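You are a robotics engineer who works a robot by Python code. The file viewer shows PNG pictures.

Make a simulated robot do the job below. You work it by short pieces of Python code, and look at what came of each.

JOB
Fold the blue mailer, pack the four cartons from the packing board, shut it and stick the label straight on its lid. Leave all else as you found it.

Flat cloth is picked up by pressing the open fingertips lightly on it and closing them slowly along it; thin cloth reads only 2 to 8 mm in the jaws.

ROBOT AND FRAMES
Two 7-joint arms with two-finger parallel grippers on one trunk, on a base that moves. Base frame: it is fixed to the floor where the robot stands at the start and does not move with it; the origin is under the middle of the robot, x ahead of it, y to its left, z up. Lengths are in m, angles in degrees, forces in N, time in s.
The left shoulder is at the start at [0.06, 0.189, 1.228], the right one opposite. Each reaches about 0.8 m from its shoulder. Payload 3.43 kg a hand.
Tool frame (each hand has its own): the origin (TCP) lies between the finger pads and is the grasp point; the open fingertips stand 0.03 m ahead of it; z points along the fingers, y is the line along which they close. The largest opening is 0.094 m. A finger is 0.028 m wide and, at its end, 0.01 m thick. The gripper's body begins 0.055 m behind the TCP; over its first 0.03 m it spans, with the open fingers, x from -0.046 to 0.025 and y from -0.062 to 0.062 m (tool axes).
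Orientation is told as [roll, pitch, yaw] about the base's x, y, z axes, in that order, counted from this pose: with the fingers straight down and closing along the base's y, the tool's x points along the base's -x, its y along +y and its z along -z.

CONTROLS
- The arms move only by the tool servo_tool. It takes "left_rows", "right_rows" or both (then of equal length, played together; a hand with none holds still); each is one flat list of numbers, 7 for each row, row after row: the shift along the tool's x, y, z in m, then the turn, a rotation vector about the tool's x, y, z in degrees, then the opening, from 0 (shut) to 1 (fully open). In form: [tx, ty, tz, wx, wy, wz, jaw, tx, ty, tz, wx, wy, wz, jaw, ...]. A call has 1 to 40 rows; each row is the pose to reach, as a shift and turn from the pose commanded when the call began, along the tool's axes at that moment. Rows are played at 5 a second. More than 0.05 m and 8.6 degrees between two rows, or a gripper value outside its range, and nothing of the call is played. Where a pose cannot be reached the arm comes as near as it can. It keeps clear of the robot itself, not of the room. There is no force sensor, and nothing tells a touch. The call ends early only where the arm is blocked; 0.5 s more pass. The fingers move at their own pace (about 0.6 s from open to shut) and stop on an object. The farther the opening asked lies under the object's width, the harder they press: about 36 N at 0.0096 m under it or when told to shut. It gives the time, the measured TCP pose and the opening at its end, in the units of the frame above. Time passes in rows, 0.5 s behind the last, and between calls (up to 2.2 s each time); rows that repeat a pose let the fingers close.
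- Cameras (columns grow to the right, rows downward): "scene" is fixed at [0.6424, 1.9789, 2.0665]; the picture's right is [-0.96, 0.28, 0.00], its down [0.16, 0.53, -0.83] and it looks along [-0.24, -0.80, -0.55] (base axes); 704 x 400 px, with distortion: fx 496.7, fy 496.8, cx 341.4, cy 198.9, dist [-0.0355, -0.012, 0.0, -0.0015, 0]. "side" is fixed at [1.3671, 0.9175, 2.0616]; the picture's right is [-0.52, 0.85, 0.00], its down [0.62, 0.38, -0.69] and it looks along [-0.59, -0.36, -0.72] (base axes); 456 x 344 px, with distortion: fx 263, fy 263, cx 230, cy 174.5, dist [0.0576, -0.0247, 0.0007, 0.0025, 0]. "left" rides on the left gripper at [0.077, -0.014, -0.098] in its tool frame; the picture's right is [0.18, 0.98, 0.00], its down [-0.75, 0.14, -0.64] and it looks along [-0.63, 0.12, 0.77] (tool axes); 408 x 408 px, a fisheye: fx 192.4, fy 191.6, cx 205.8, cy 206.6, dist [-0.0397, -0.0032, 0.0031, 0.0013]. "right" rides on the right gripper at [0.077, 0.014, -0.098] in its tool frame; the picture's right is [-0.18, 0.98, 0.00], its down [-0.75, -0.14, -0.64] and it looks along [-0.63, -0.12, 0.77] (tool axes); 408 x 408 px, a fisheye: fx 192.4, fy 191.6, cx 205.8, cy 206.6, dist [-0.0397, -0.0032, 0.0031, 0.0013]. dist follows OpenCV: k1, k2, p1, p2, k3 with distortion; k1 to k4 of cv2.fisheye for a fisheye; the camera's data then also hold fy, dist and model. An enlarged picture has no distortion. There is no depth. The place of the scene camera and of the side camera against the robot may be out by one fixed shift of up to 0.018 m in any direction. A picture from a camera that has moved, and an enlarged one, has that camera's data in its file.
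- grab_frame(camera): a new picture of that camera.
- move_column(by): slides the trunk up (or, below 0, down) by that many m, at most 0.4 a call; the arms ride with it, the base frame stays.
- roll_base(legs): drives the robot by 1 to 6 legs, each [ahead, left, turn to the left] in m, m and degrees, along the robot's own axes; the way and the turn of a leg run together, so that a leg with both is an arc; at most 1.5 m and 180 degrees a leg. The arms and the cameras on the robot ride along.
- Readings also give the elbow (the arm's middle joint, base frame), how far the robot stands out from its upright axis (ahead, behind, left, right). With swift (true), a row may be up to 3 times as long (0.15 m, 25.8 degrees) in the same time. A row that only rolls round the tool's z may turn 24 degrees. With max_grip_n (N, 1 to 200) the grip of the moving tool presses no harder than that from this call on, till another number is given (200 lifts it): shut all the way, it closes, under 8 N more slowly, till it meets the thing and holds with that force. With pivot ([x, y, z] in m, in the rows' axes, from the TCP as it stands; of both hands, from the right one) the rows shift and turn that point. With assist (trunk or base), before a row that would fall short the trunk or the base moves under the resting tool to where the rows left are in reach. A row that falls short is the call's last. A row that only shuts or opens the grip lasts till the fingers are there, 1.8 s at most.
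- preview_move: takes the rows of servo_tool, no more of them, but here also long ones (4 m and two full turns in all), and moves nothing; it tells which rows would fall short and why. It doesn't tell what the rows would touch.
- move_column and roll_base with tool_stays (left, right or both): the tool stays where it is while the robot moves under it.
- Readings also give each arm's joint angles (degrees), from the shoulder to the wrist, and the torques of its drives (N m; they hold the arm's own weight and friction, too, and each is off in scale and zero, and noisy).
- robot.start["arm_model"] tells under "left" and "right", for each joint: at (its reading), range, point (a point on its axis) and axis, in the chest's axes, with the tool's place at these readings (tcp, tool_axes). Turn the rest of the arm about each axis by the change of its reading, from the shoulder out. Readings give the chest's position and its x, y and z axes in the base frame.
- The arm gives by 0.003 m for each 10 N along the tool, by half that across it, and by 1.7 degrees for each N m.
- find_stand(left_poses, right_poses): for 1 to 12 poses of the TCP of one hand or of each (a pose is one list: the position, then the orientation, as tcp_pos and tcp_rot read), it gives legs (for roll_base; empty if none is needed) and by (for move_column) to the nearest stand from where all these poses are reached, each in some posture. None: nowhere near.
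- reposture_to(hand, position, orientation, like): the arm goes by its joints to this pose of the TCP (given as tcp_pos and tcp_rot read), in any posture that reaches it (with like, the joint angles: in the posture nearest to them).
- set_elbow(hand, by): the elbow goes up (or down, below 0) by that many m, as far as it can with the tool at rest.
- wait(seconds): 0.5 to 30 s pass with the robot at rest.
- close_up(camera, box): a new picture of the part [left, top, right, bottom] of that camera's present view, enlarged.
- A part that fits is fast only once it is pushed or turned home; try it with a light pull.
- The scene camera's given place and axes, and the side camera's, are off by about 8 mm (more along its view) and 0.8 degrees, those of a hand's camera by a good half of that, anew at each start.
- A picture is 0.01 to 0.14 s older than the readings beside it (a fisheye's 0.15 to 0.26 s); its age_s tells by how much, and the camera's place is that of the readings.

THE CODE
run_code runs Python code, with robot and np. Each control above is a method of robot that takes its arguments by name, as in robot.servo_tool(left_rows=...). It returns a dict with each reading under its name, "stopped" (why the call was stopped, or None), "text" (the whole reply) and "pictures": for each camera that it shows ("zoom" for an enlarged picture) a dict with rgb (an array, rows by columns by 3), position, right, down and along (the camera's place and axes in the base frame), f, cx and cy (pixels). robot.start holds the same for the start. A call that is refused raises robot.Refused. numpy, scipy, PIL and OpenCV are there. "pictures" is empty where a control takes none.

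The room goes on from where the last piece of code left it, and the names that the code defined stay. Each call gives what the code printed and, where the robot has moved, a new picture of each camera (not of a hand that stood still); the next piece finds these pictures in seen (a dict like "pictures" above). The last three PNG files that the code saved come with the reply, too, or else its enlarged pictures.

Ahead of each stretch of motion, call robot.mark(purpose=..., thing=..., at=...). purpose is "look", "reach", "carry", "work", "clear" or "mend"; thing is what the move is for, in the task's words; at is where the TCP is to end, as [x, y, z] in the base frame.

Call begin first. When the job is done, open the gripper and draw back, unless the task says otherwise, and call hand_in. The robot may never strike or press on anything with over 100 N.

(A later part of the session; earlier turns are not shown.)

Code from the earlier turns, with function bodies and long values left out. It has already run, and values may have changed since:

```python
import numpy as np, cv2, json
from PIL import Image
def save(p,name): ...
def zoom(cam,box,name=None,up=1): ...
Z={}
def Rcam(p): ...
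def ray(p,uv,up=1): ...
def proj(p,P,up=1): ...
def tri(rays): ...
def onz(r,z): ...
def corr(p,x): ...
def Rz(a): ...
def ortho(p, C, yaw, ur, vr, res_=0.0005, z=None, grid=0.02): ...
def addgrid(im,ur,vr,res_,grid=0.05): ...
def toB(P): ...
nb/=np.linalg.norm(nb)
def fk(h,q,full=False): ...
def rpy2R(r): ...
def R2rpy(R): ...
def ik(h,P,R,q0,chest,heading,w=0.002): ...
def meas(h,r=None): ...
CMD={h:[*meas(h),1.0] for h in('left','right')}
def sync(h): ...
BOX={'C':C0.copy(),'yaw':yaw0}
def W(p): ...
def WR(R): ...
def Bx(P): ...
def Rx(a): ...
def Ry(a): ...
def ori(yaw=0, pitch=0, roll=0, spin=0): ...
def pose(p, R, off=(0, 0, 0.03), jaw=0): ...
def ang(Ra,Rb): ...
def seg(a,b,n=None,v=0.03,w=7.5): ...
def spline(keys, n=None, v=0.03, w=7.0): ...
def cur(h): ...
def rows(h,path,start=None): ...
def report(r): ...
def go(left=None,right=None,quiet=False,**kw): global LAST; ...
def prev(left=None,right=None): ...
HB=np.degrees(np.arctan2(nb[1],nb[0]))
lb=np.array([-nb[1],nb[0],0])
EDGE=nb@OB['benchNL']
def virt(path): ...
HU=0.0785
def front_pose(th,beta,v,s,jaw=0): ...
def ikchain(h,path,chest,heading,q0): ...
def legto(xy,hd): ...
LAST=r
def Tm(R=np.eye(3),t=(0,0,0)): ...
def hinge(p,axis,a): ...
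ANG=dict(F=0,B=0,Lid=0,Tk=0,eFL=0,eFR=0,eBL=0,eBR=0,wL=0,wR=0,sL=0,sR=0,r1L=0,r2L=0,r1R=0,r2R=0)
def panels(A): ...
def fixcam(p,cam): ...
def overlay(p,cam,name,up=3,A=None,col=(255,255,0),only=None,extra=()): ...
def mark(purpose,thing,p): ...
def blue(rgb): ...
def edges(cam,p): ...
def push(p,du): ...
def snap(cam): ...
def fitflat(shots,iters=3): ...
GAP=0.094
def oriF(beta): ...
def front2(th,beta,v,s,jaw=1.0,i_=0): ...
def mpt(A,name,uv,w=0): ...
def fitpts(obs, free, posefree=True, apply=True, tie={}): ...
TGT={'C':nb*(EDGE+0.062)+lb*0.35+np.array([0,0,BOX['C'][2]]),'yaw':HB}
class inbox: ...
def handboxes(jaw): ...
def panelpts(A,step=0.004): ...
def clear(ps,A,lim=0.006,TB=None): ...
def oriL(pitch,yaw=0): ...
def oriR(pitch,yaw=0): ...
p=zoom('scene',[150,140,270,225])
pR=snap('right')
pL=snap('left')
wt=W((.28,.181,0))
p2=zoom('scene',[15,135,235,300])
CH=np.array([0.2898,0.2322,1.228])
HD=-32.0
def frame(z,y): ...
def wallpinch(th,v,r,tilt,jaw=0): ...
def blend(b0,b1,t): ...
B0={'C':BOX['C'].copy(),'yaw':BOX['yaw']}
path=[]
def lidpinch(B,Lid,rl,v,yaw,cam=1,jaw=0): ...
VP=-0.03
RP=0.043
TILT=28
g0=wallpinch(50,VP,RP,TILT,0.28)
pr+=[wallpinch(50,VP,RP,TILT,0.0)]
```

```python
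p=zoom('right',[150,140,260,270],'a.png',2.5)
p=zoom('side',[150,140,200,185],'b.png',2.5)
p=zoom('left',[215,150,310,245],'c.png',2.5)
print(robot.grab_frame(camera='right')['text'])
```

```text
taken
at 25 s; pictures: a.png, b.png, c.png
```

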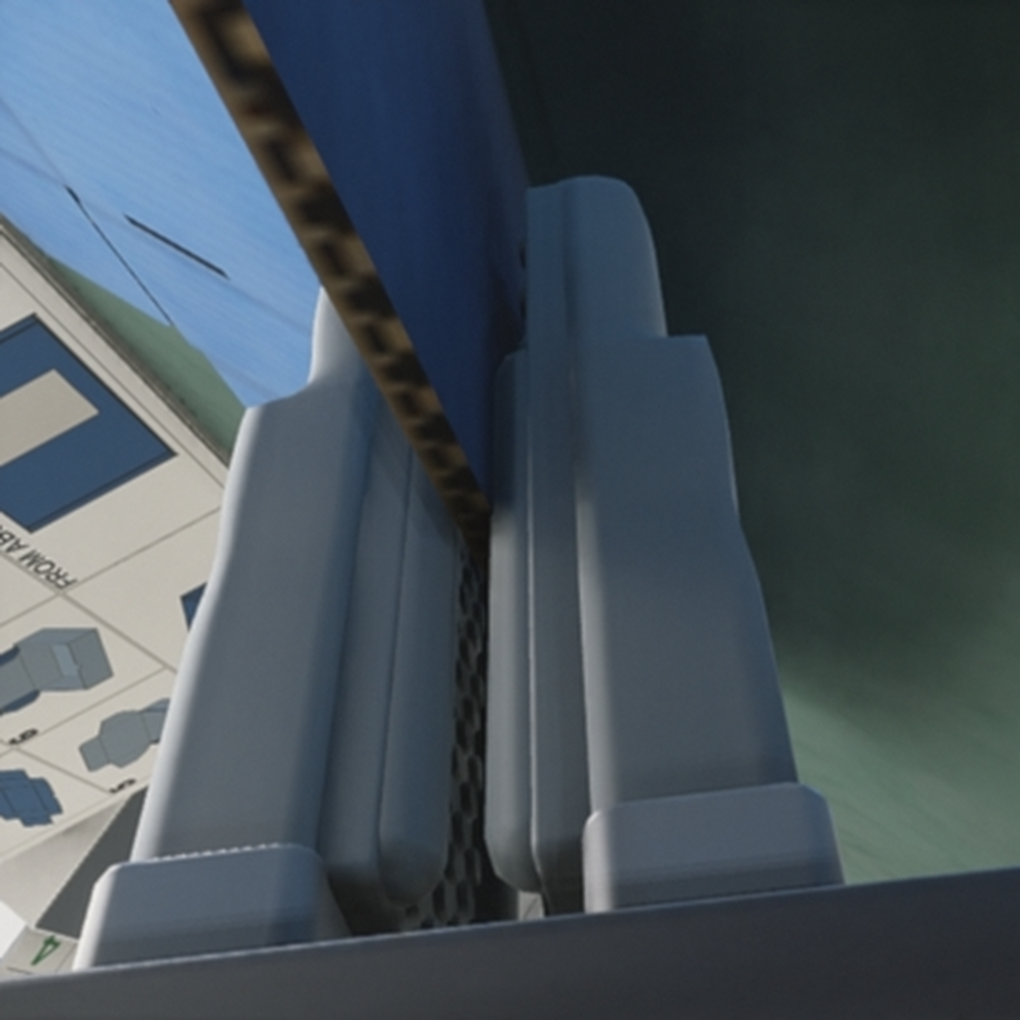

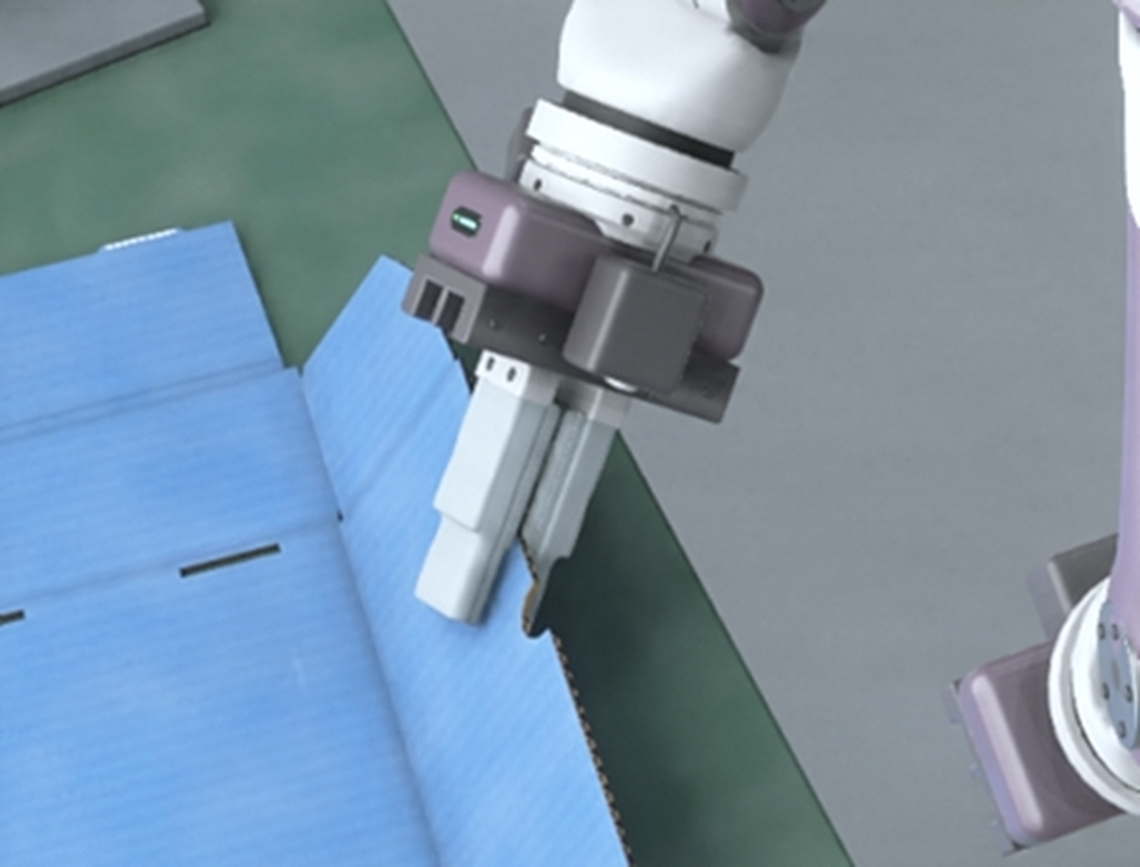

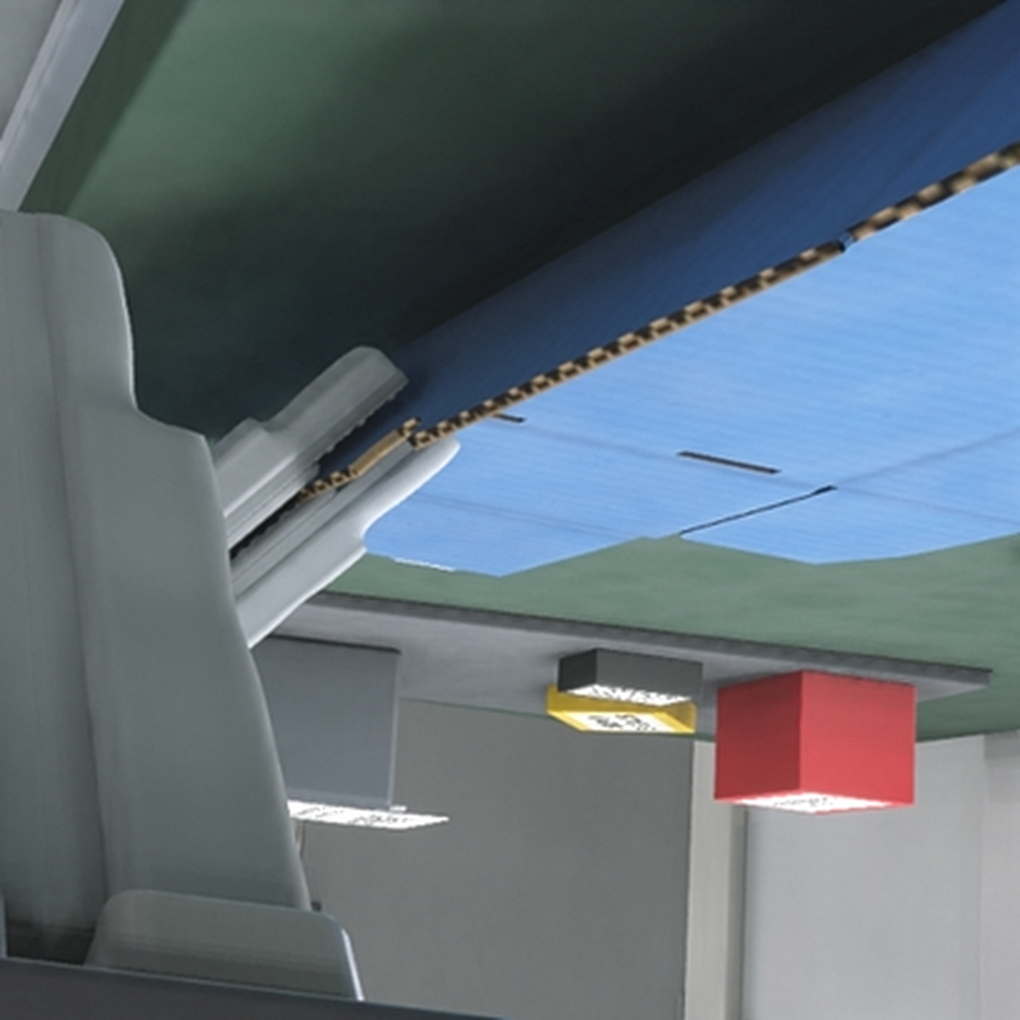

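```python
def bx(th):
    b=blend(B0,TGT,np.clip((th-54)/56,0,1)); b['yaw']=B0['yaw']+(TGT['yaw']-B0['yaw'])*np.clip((th-106)/35,0,1); return b
pr=[]
for th in list(np.arange(57,143,7.))+[146,148,148]:
    with inbox(bx(th)):
        pr.append(wallpinch(th,VP,RP,TILT)); wt=W((.28,.181,0)); print(round(nb@wt,3),round(lb@wt,3),end=' | ')
with inbox(TGT):
    for th in(143,135,127,119,111,103,96,90,86,85): pr.append(wallpinch(th,VP,RP,TILT))
    pr.append(wallpinch(85,VP,RP,TILT,0.45))
print(prev(None,pr))
mark('work','blue mailer: overbend the front wall',pr[-1])
r=go(None,pr)
BOX.update({'C':TGT['C'].copy(),'yaw':TGT['yaw']}); ANG['F']=85
p=zoom('side',[105,130,215,220]); overlay(p,'side','c.png',3)
pR=snap('right');pL=snap('left');overlay(pR,'right','a.png'); overlay(pL,'left','b.png')
```

```text
0.916 0.511 | 0.9 0.51 | 0.884 0.509 | 0.868 0.507 | 0.852 0.506 | 0.836 0.504 | 0.819 0.503 | 0.803 0.502 | 0.791 0.507 | 0.788 0.513 | 0.784 0.519 | 0.78 0.525 | 0.777 0.531 | 0.777 0.531 | 0.777 0.531 | 0.777 0.531 | every row is in reach
left tip(B) [-0.2539  0.1615  0.1089] err mm [-1.4 -2.  -1.1] deg 0.2 gap 0.0 q [39.6, 4.8, 63.2, 101.1, 43.0, 47.3, -169.0] tq [0.48, -6.86, -6.13, -0.51, 0.24, 0.81, -0.3]
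right tip(B) [-0.2046 -0.0643  0.0399] err mm [ 1.4 -1.4 -1.4] deg 0.1 gap 0.0418 q [-13.8, 34.3, 35.0, 124.7, -48.4, -35.9, -32.9] tq [-0.23, -9.75, -5.74, 0.65, -0.25, -0.44, 0.06]
t 30.5 stopped None chest [0.2896, 0.2329, 1.2278] [0.2876, 0.2307, -32.0]
at 31 s; pictures: scene, right, side, c.png, a.png, b.png
```

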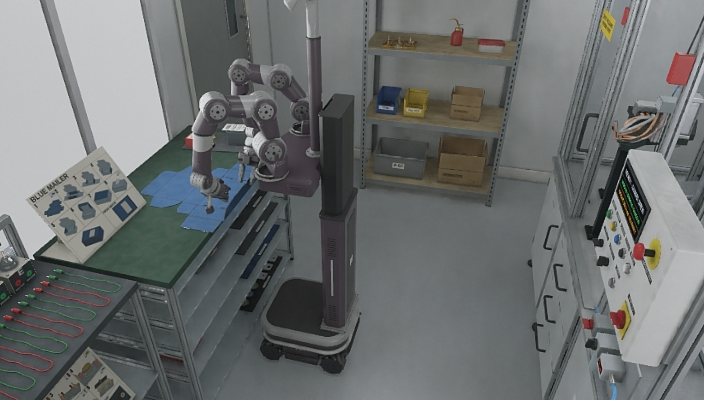

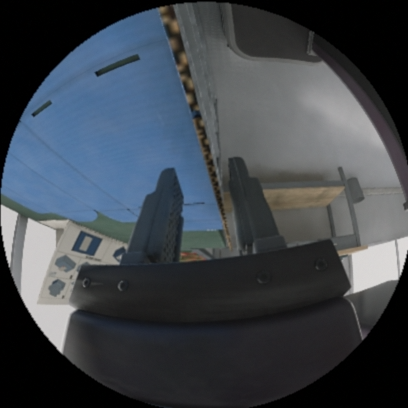

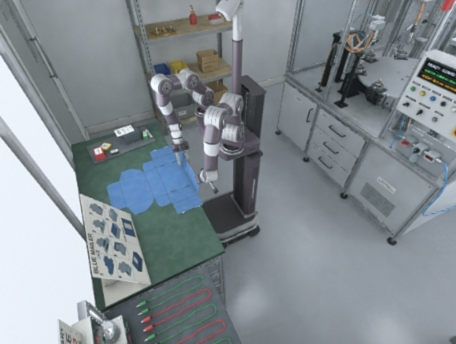

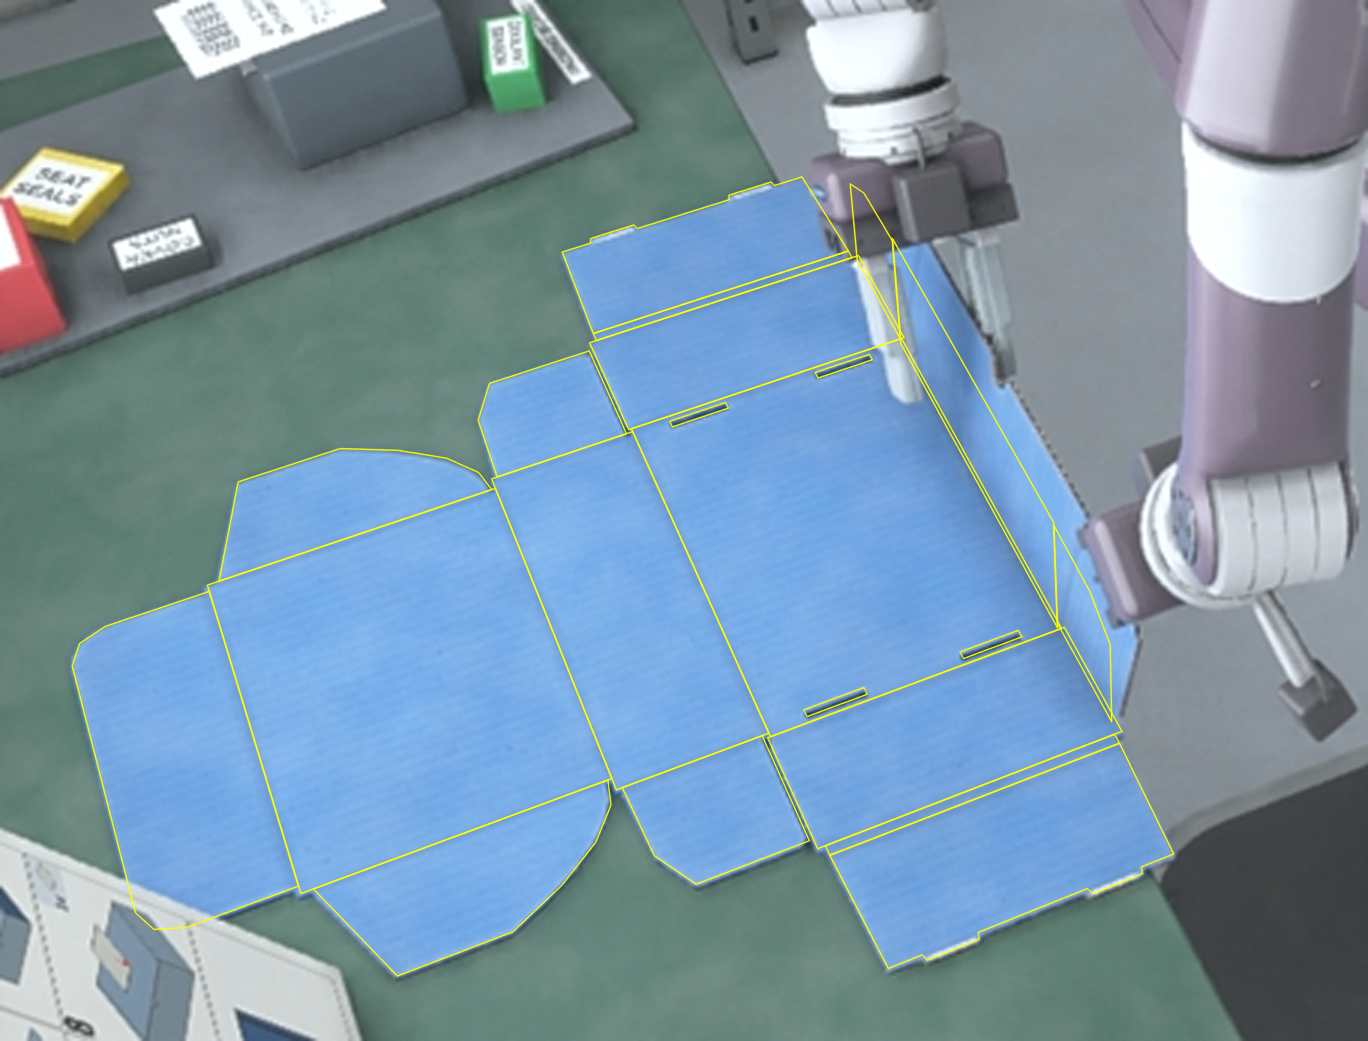

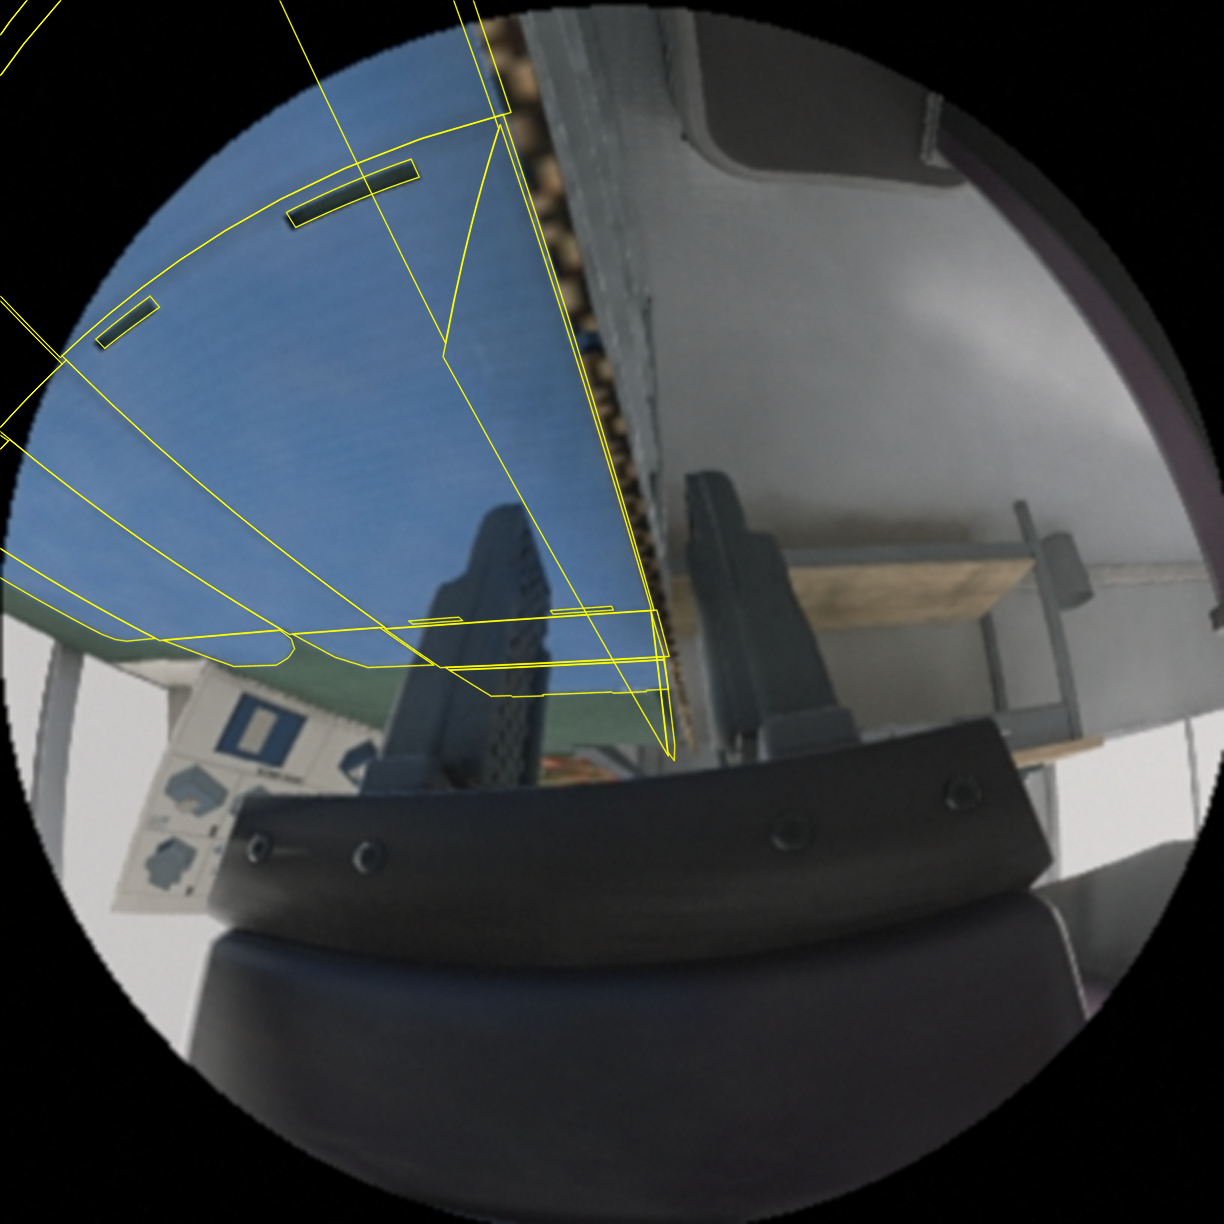

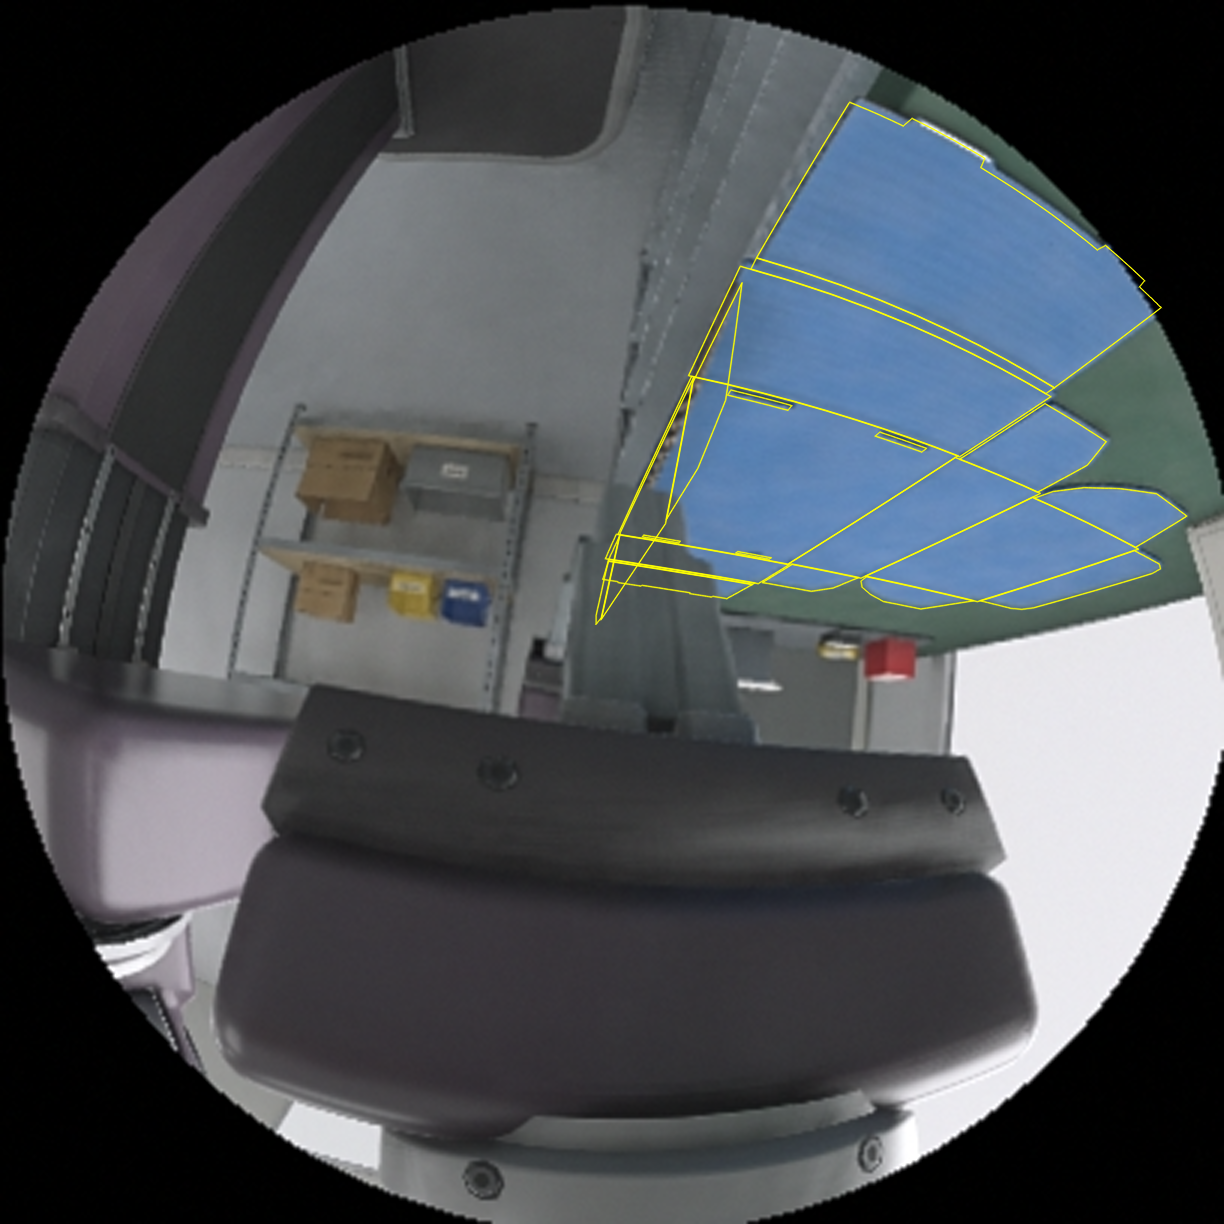

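```python
fitpts([(p,'side',3,[('base',(.042,.116),(835,702)),('base',(-.042,.116),(991,645)),('base',(.042,-.116),(699,415)),('iL',(.073,.283),(889,968)),('eFL',(-.139,.194),(1138,634))]),
 (pR,'right',3,[('base',(.042,-.116),(127,323)),('base',(-.042,-.116),(351,193)),('F',(-.156,-.12),(582,348))])],['F'])
overlay(p,'side','c.png',3)
p2=zoom('right',[190,130,280,260],'a.png',2.5)
```

```text
pose [  0.6063   0.0412 -31.2393] {'F': np.float64(75.2)} res mm [ 0.7 -0.   0.3 -0.4 -0.  -0.1  0.3  0.2 -3.6  2.6 -0.3  0.4 -0.4  0.3  0.7 -2.7]
at 31 s; pictures: c.png, a.png
```

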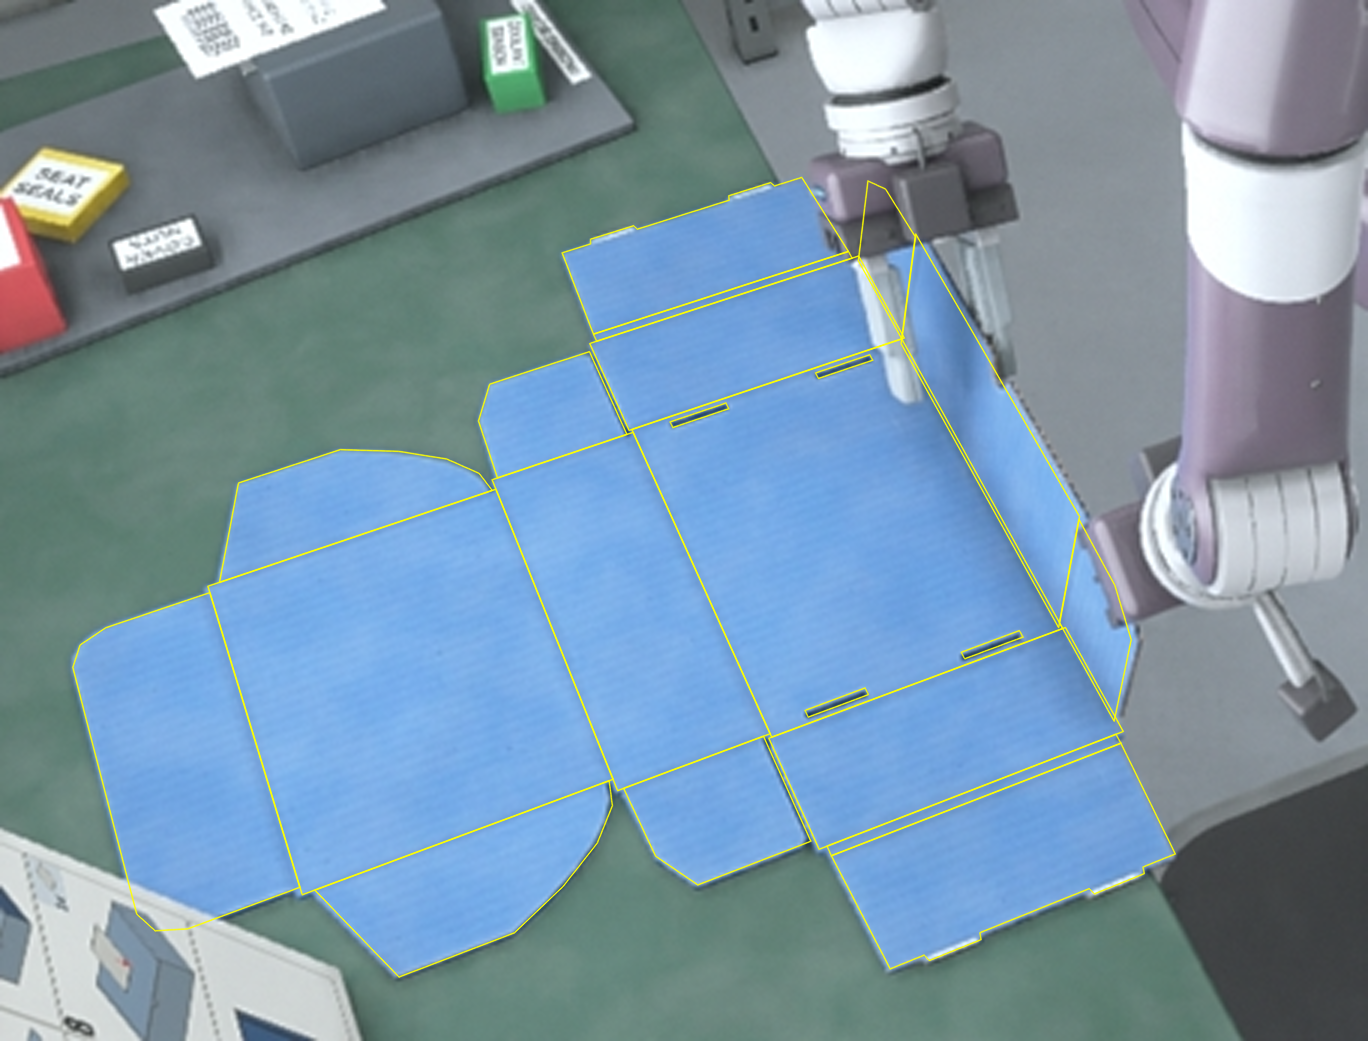

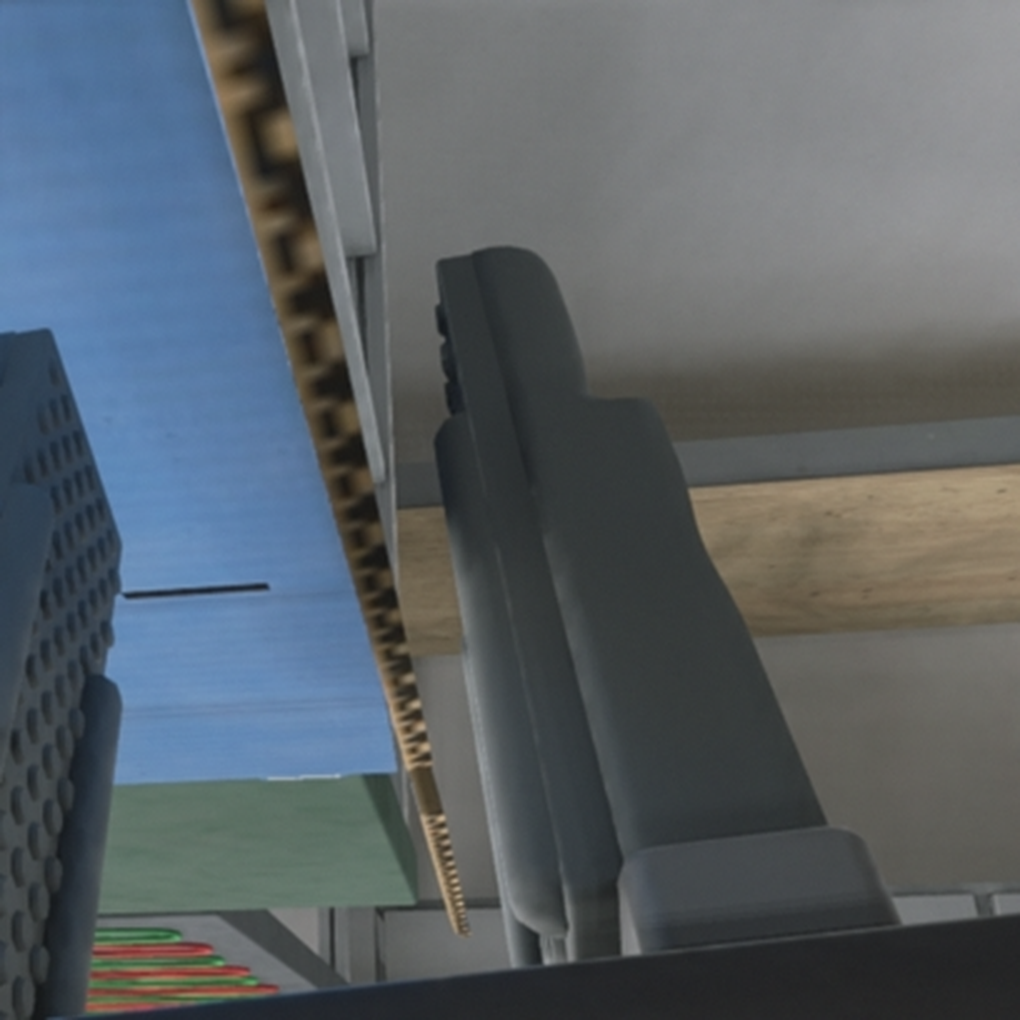

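```python
def ikbest(h,ps,seeds,chest=None):
    best=None
    for q0 in seeds:
        q,ep,er=ik(h,ps[0],ps[1],q0,CH if chest is None else chest,HD)
        if best is None or ep*100+er/3<best[1]*100+best[2]/3-1e-3: best=(q,ep,er)
    return best
for dz in(0,-0.06):
  for yaw,rl in((0,0.05),(6,0.05),(-8,0.04)):
    print('dz',dz,'yaw',yaw)
    for B,L in((25,-15),(45,-10),(70,-10),(90,-10),(120,-25),(145,-40),(162,-58)):
        ps=lidpinch(B,L,rl,0.10,yaw,1)
        q,ep,er=ikbest('left',ps,[[18,70,10,70,-100,-100,j7] for j7 in(-60,-140)],CH+np.array([0,0,dz]))
        print('  ',B,L,np.round(q),round(ep,4),round(er,1),clear(ps,{**ANG,'B':B,'Lid':L},0.004) if dz==0 and B>140 else '')
```

```text
dz 0 yaw 0
   25 -15 [  17.  122.  -12.   20. -100.  -99.  -50.] 0.0132 3.8 
   45 -10 [  18.  102.    0.   37. -103. -101.  -86.] 0.0 0.0 
   70 -10 [  19.   80.   16.   57. -107.  -98. -124.] 0.0 0.0 
   90 -10 [  21.   74.   16.   73. -110.  -96. -154.] 0.0 0.0 
   120 -25 [  24.   55.   56.   53. -112.  -96. -170.] 0.0 0.0 
   145 -40 [  26.   51.   93.    9. -113. -101. -170.] 0.0 0.0 {'Lid/tip': -1.5, 'wL/tip': -1.5, 'wL/fing': -1.5, 'wL/body': 0.5}
   162 -58 [  27.   57.   93.    4. -114. -101. -170.] 0.0 0.0 {'Lid/tip': -1.5, 'wL/tip': -1.5, 'wL/fing': -1.5, 'wL/body': 0.5}
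dz 0 yaw 6
   25 -15 [ 18. 123. -12.  20. -96. -98. -51.] 0.0044 1.3 
   45 -10 [  18.   99.    4.   42.  -98. -100.  -90.] 0.0 0.0 
   70 -10 [  20.   82.   17.   57. -103. -101. -126.] 0.0 0.0 
   90 -10 [  21.   78.   16.   70. -107. -101. -155.] 0.0 0.0 
   120 -25 [  24.   61.   54.   49. -111. -102. -170.] 0.0 0.0 
   145 -40 [  26.   60.   87.    7. -111. -107. -170.] 0.0 0.0 {'Lid/tip': -1.5, 'eBL/gbox': 3.4, 'wL/tip': -1.5, 'wL/fing': -1.5, 'wL/body': 3.0}
   162 -58 [  26.   65.   85.    4. -112. -107. -170.] 0.0006 0.3 {'Lid/tip': -1.5, 'eBL/gbox': 0.4, 'wL/tip': -1.5, 'wL/fing': -1.5, 'wL/body': 3.0, 'iL/wrist': 3.5, 'table/wrist': -2.4}
dz 0 yaw -8
   25 -15 [  17.  120.  -12.   20. -105. -102.  -50.] 0.0214 6.1 
   45 -10 [  17.  106.   -4.   30. -109. -103.  -80.] 0.0 0.0 
   70 -10 [  19.   78.   15.   58. -113.  -94. -123.] 0.0 0.0 
   90 -10 [  21.   70.   17.   76. -113.  -89. -153.] 0.0 0.0 
   120 -25 [  24.   49.   57.   57. -114.  -88. -170.] 0.0 0.0 
   145 -40 [  26.   44.   93.   17. -115.  -94. -170.] 0.0036 1.5 {'Lid/tip': -1.5, 'wL/tip': -1.5, 'wL/fing': -1.5, 'wL/body': -3.2}
   162 -58 [  27.   49.   93.   12. -116.  -94. -170.] 0.0041 1.7 {'Lid/tip': -1.5, 'wL/tip': -1.5, 'wL/fing': -1.5, 'wL/body': -3.2}
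dz -0.06 yaw 0
   25 -15 [  17.  109.   -7.   28. -101. -102.  -51.] 0.0001 0.0 
   45 -10 [  18.   85.    7.   51. -104. -100.  -89.] 0.0 0.0 
   70 -10 [  19.   72.   10.   72. -107.  -98. -125.] 0.0 0.0 
   90 -10 [  21.   63.   17.   82. -109.  -96. -152.] 0.0 0.0 
   120 -25 [  24.   45.   52.   68. -112.  -96. -170.] 0.0 0.0 
   145 -40 [  26.   33.   93.   28. -113. -101. -170.] 0.0018 0.8 
   162 -58 [  27.   38.   93.   24. -114. -101. -170.] 0.0036 1.5 
dz -0.06 yaw 6
   25 -15 [ 18.  98.   1.  43. -98. -98. -62.] 0.0 0.0 
   45 -10 [  18.   83.   10.   55.  -99. -100.  -93.] 0.0 0.0 
   70 -10 [  20.   74.   11.   72. -103. -101. -127.] 0.0 0.0 
   90 -10 [  21.   67.   17.   80. -107. -101. -154.] 0.0 0.0 
   120 -25 [  24.   49.   53.   62. -111. -102. -170.] 0.0 0.0 
   145 -40 [  26.   40.   93.   21. -111. -107. -170.] 0.0 0.0 
   162 -58 [  26.   45.   93.   16. -112. -107. -170.] 0.0009 0.3 
dz -0.06 yaw -8
   25 -15 [  16.  115.  -12.   20. -104. -107.  -45.] 0.0074 2.1 
   45 -10 [  17.   88.    4.   47. -110. -101.  -86.] 0.0 0.0 
   70 -10 [  19.   67.   16.   67. -112.  -95. -122.] 0.0 0.0 
   90 -10 [  21.   60.   16.   84. -113.  -90. -151.] 0.0 0.0 
   120 -25 [  24.   41.   49.   73. -114.  -88. -170.] 0.0 0.0 
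   145 -40 [  26.   26.   93.   35. -115.  -93. -170.] 0.0028 1.3 
   162 -58 [  27.   30.   93.   32. -116.  -93. -170.] 0.0047 2.2
at 31 s; pictures: none, as the robot has not moved
```

```python
def tipsupport(R,n,jaw=0):
    # corner of the fingertips (tool axes) that leads along box direction n
    g=jaw*GAP/2+0.010; l=R.T@np.array(n,float)
    return np.array([0.014*np.tanh(l[0]*8),g*np.tanh(l[1]*5),0.03])
def touch(A,name,uv,R,jaw=0,gap=0.0):
    # fingertips against the outer (under) face of a panel at flat point uv
    T=panels(A)[name][1]; n=T[:3,2]; P=(T@np.array([uv[0],uv[1],-0.003-gap,1]))[:3]
    return pose(P,R,tipsupport(R,n,jaw),jaw)
A0={**ANG,'F':88}
RE=oriL(50)
ear=[]
for ph in(0,12,26,40,54,68,82,96,110,124,138,150,160,168):
    A={**A0,'eFL':ph}; ps=touch(A,'eFL',(-0.0785-0.040,0.12+0.047),RE); ear.append(ps)
    print(ph,np.round(Bx(ps[0]+0.03*ps[1][:,2]),3),clear(ps,A,0.005))
preL=push(ear[0],(-0.025,0.012,0.012))
q,ep,er=ik('left',preL[0],preL[1],[40,20,50,100,-137,-50,11],CH,HD); print(np.round(q),ep,er); QF=q
for (q,ep,er) in ikchain('left',ear[::3],CH,HD,QF): print(np.round(q),round(ep,4))
q0=np.array(LAST['left_joint angles'])
for t in np.linspace(0,1,9):
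    T,R=fk('left',q0+(QF-q0)*t); P=CH+Rz(HD)@T; R=Rz(HD)@R
    print(np.round(Bx(P+0.03*R[:,2]),3),clear((P,R,0),A0,0.01))
```

```text
0 [-0.091  0.169  0.036] {'eFL/tip': -0.7, 'eFL/fing': -5.8}
12 [-0.082  0.174  0.03 ] {'eFL/tip': 0.1, 'eFL/fing': -0.9}
26 [-0.071  0.172  0.029] {'eFL/tip': 1.4, 'eFL/fing': 4.1}
40 [-0.061  0.166  0.029] {'eFL/tip': 1.8}
54 [-0.053  0.158  0.029] {'eFL/tip': 2.0}
68 [-0.046  0.148  0.029] {'eFL/tip': 2.0}
82 [-0.04   0.137  0.029] {'eFL/tip': 2.1}
96 [-0.028  0.126  0.029] {'eFL/tip': 2.1}
110 [-0.026  0.114  0.029] {'eFL/tip': 2.3}
124 [-0.03   0.104  0.029] {'eFL/tip': 2.3}
138 [-0.037  0.095  0.029] {'eFL/tip': 2.3}
150 [-0.045  0.089  0.029] {'eFL/tip': 2.1}
160 [-0.052  0.085  0.029] {'eFL/tip': 1.2, 'eFL/fing': 3.4}
168 [-0.059  0.081  0.031] {'F/fing': 4.9, 'eFL/tip': -0.1, 'eFL/fing': 0.1}
[  43.   30.   59.   94. -130.  -48.   -3.] 2.261342605170109e-06 0.0009672804729971528
[  37.   33.   59.   90. -126.  -49.   -2.] 0.0
[  33.   37.   56.   85. -124.  -51.    2.] 0.0
[  27.   37.   56.   84. -118.  -51.    3.] 0.0
[  20.   36.   58.   84. -111.  -51.    3.] 0.0
[  18.   33.   62.   87. -105.  -50.   -2.] 0.0
[-0.106  0.199  0.111] {}
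[-0.149  0.254  0.071] {}
[-0.157  0.313  0.044] {}
[-0.134  0.357  0.025] {}
[-0.094  0.368  0.013] {}
[-0.057  0.344  0.007] {'table/tip': 6.6}
[-0.042  0.293  0.009] {'iL/tip': 7.5, 'table/tip': 5.3}
[-0.062  0.231  0.023] {}
[-0.116  0.181  0.048] {}
at 31 s; pictures: none, as the robot has not moved
```

```python
RP=0.026
pr=seg(cur('right'),wallpinch(77,VP,RP,TILT,0.25),3)+[wallpinch(77,VP,RP,TILT,0)]+[wallpinch(t,VP,RP,TILT,0) for t in(81,85,88)]
mark('work','blue mailer: hold the front wall upright',pr[-1])
r=go(None,pr); ANG['F']=88
ps=pose((-0.125,0.205,0.10),RE)
q,ep,er=ik('left',ps[0],ps[1],QF,CH,HD)
q0=np.array(LAST['left_joint angles']); ok=True
for t in np.linspace(0,1,13):
    T,R=fk('left',q0+(q-q0)*t); c=clear((CH+Rz(HD)@T,Rz(HD)@R,0),ANG,0.012)
    if c: ok=False; print(t,c)
if ok:
    mark('reach','blue mailer: left front ear',ps)
    r=robot.reposture_to(hand='left',position=[float(x) for x in ps[0]],orientation=[float(x) for x in R2rpy(ps[1])],like=[float(x) for x in q]); LAST=r
    CMD['left']=list(ps); report(r)
```

```text
left tip(B) [-0.1061  0.1977  0.1088] err mm [-1.8 -1.9 -1.2] deg 0.2 gap 0.0 q [39.6, 4.9, 63.3, 101.1, 43.0, 47.3, -169.0] tq [0.27, -6.71, -6.05, -0.4, 0.19, 0.83, -0.24]
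right tip(B) [-0.0793 -0.0298  0.0252] err mm [0.  0.2 0.7] deg 0.2 gap 0.0071 q [-13.0, 38.6, 33.4, 121.5, -53.3, -34.3, -28.1] tq [0.93, -9.78, -5.31, 0.65, -0.2, -0.46, 0.03]
t 33.0 stopped None chest [0.2893, 0.233, 1.2278] [0.2876, 0.2308, -32.0]
left tip(B) [-0.1246  0.2053  0.1002] err mm [0.4 0.3 0.2] deg 0.1 gap 0.0 q [48.0, 21.1, 52.6, 103.0, -139.1, -52.4, 2.6] tq [0.85, -7.27, -6.69, 1.23, 0.07, -0.84, -0.29]
right tip(B) [-0.0794 -0.0296  0.025 ] err mm [-0.2  0.5  0.6] deg 0.5 gap 0.0071 q [-13.2, 37.9, 33.3, 122.1, -53.1, -34.0, -28.0] tq [0.77, -9.61, -5.24, 0.58, -0.34, -0.61, -0.05]
t 36.8 stopped None chest [0.2904, 0.233, 1.2246] [0.2876, 0.2308, -32.0]
at 37 s; pictures: scene, right, left, side
```

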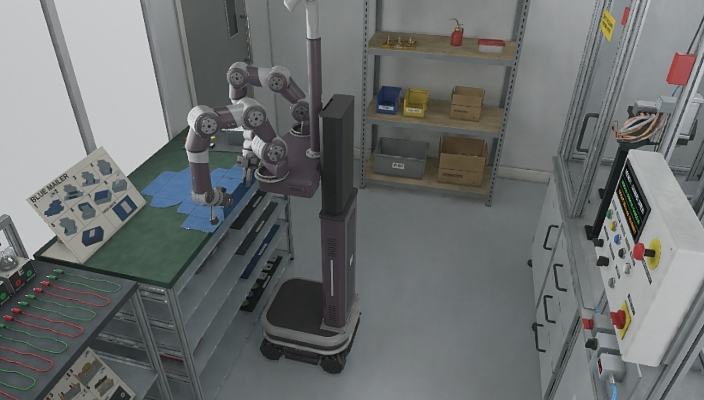

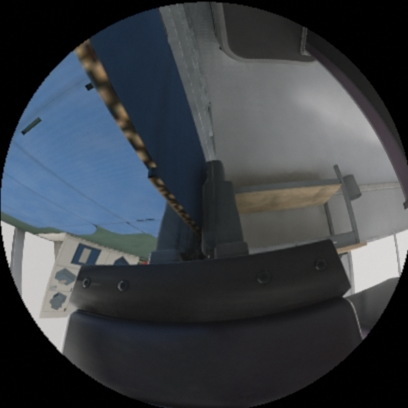

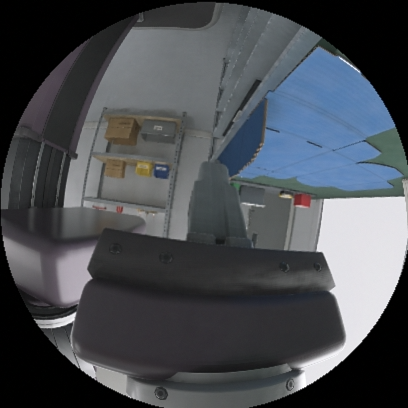

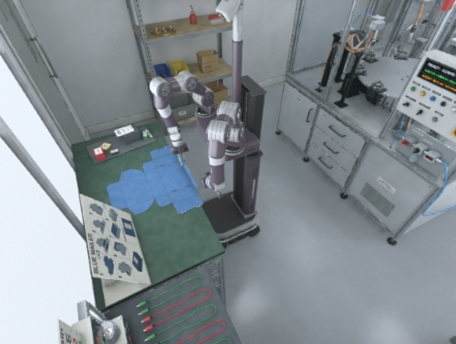

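```python
ear=[]
for ph in(0,14,30,46,62,78,94,110,126,141,154,163,169,169):
    ear.append(touch({**ANG,'eFL':ph},'eFL',(-0.0785-0.044,0.12+0.047),RE,gap=-0.0015 if ph>20 else 0.004))
app=spline([cur('left'),push(ear[0],(-0.014,0.008,0.015)),ear[0]],v=0.02)
back=spline([ear[-1],pose((-0.030,0.10,0.036),RE),pose((-0.012,0.145,0.045),RE),pose((0.02,0.19,0.06),RE)],v=0.025)
pl=app+ear[1:]+back
print(len(pl),prev(pl,None))
mark('work','blue mailer: fold the left front ear in',ear[-1])
r=go(pl,None); ANG['eFL']=88
p=zoom('side',[125,140,215,215]); overlay(p,'side','c.png',3)
pR=snap('right');pL=snap('left');overlay(pR,'right','a.png'); overlay(pL,'left','b.png')
```

```text
25 every row is in reach
left tip(B) [0.0217 0.1904 0.06  ] err mm [1.6 0.4 0. ] deg 0.1 gap 0.0 q [29.7, 40.7, 43.9, 78.6, -129.1, -59.4, 16.9] tq [0.17, -12.2, -6.64, -0.9, 0.39, -0.87, -0.24]
right tip(B) [-0.0794 -0.0297  0.025 ] err mm [-0.1  0.5  0.6] deg 0.4 gap 0.0071 q [-13.3, 38.5, 32.2, 123.0, -52.7, -34.3, -28.5] tq [0.23, -9.14, -4.96, 0.16, -0.36, -0.8, -0.02]
t 42.8 stopped None chest [0.29, 0.2318, 1.2237] [0.2876, 0.2308, -32.0]
at 43 s; pictures: scene, left, side, c.png, a.png, b.png
```

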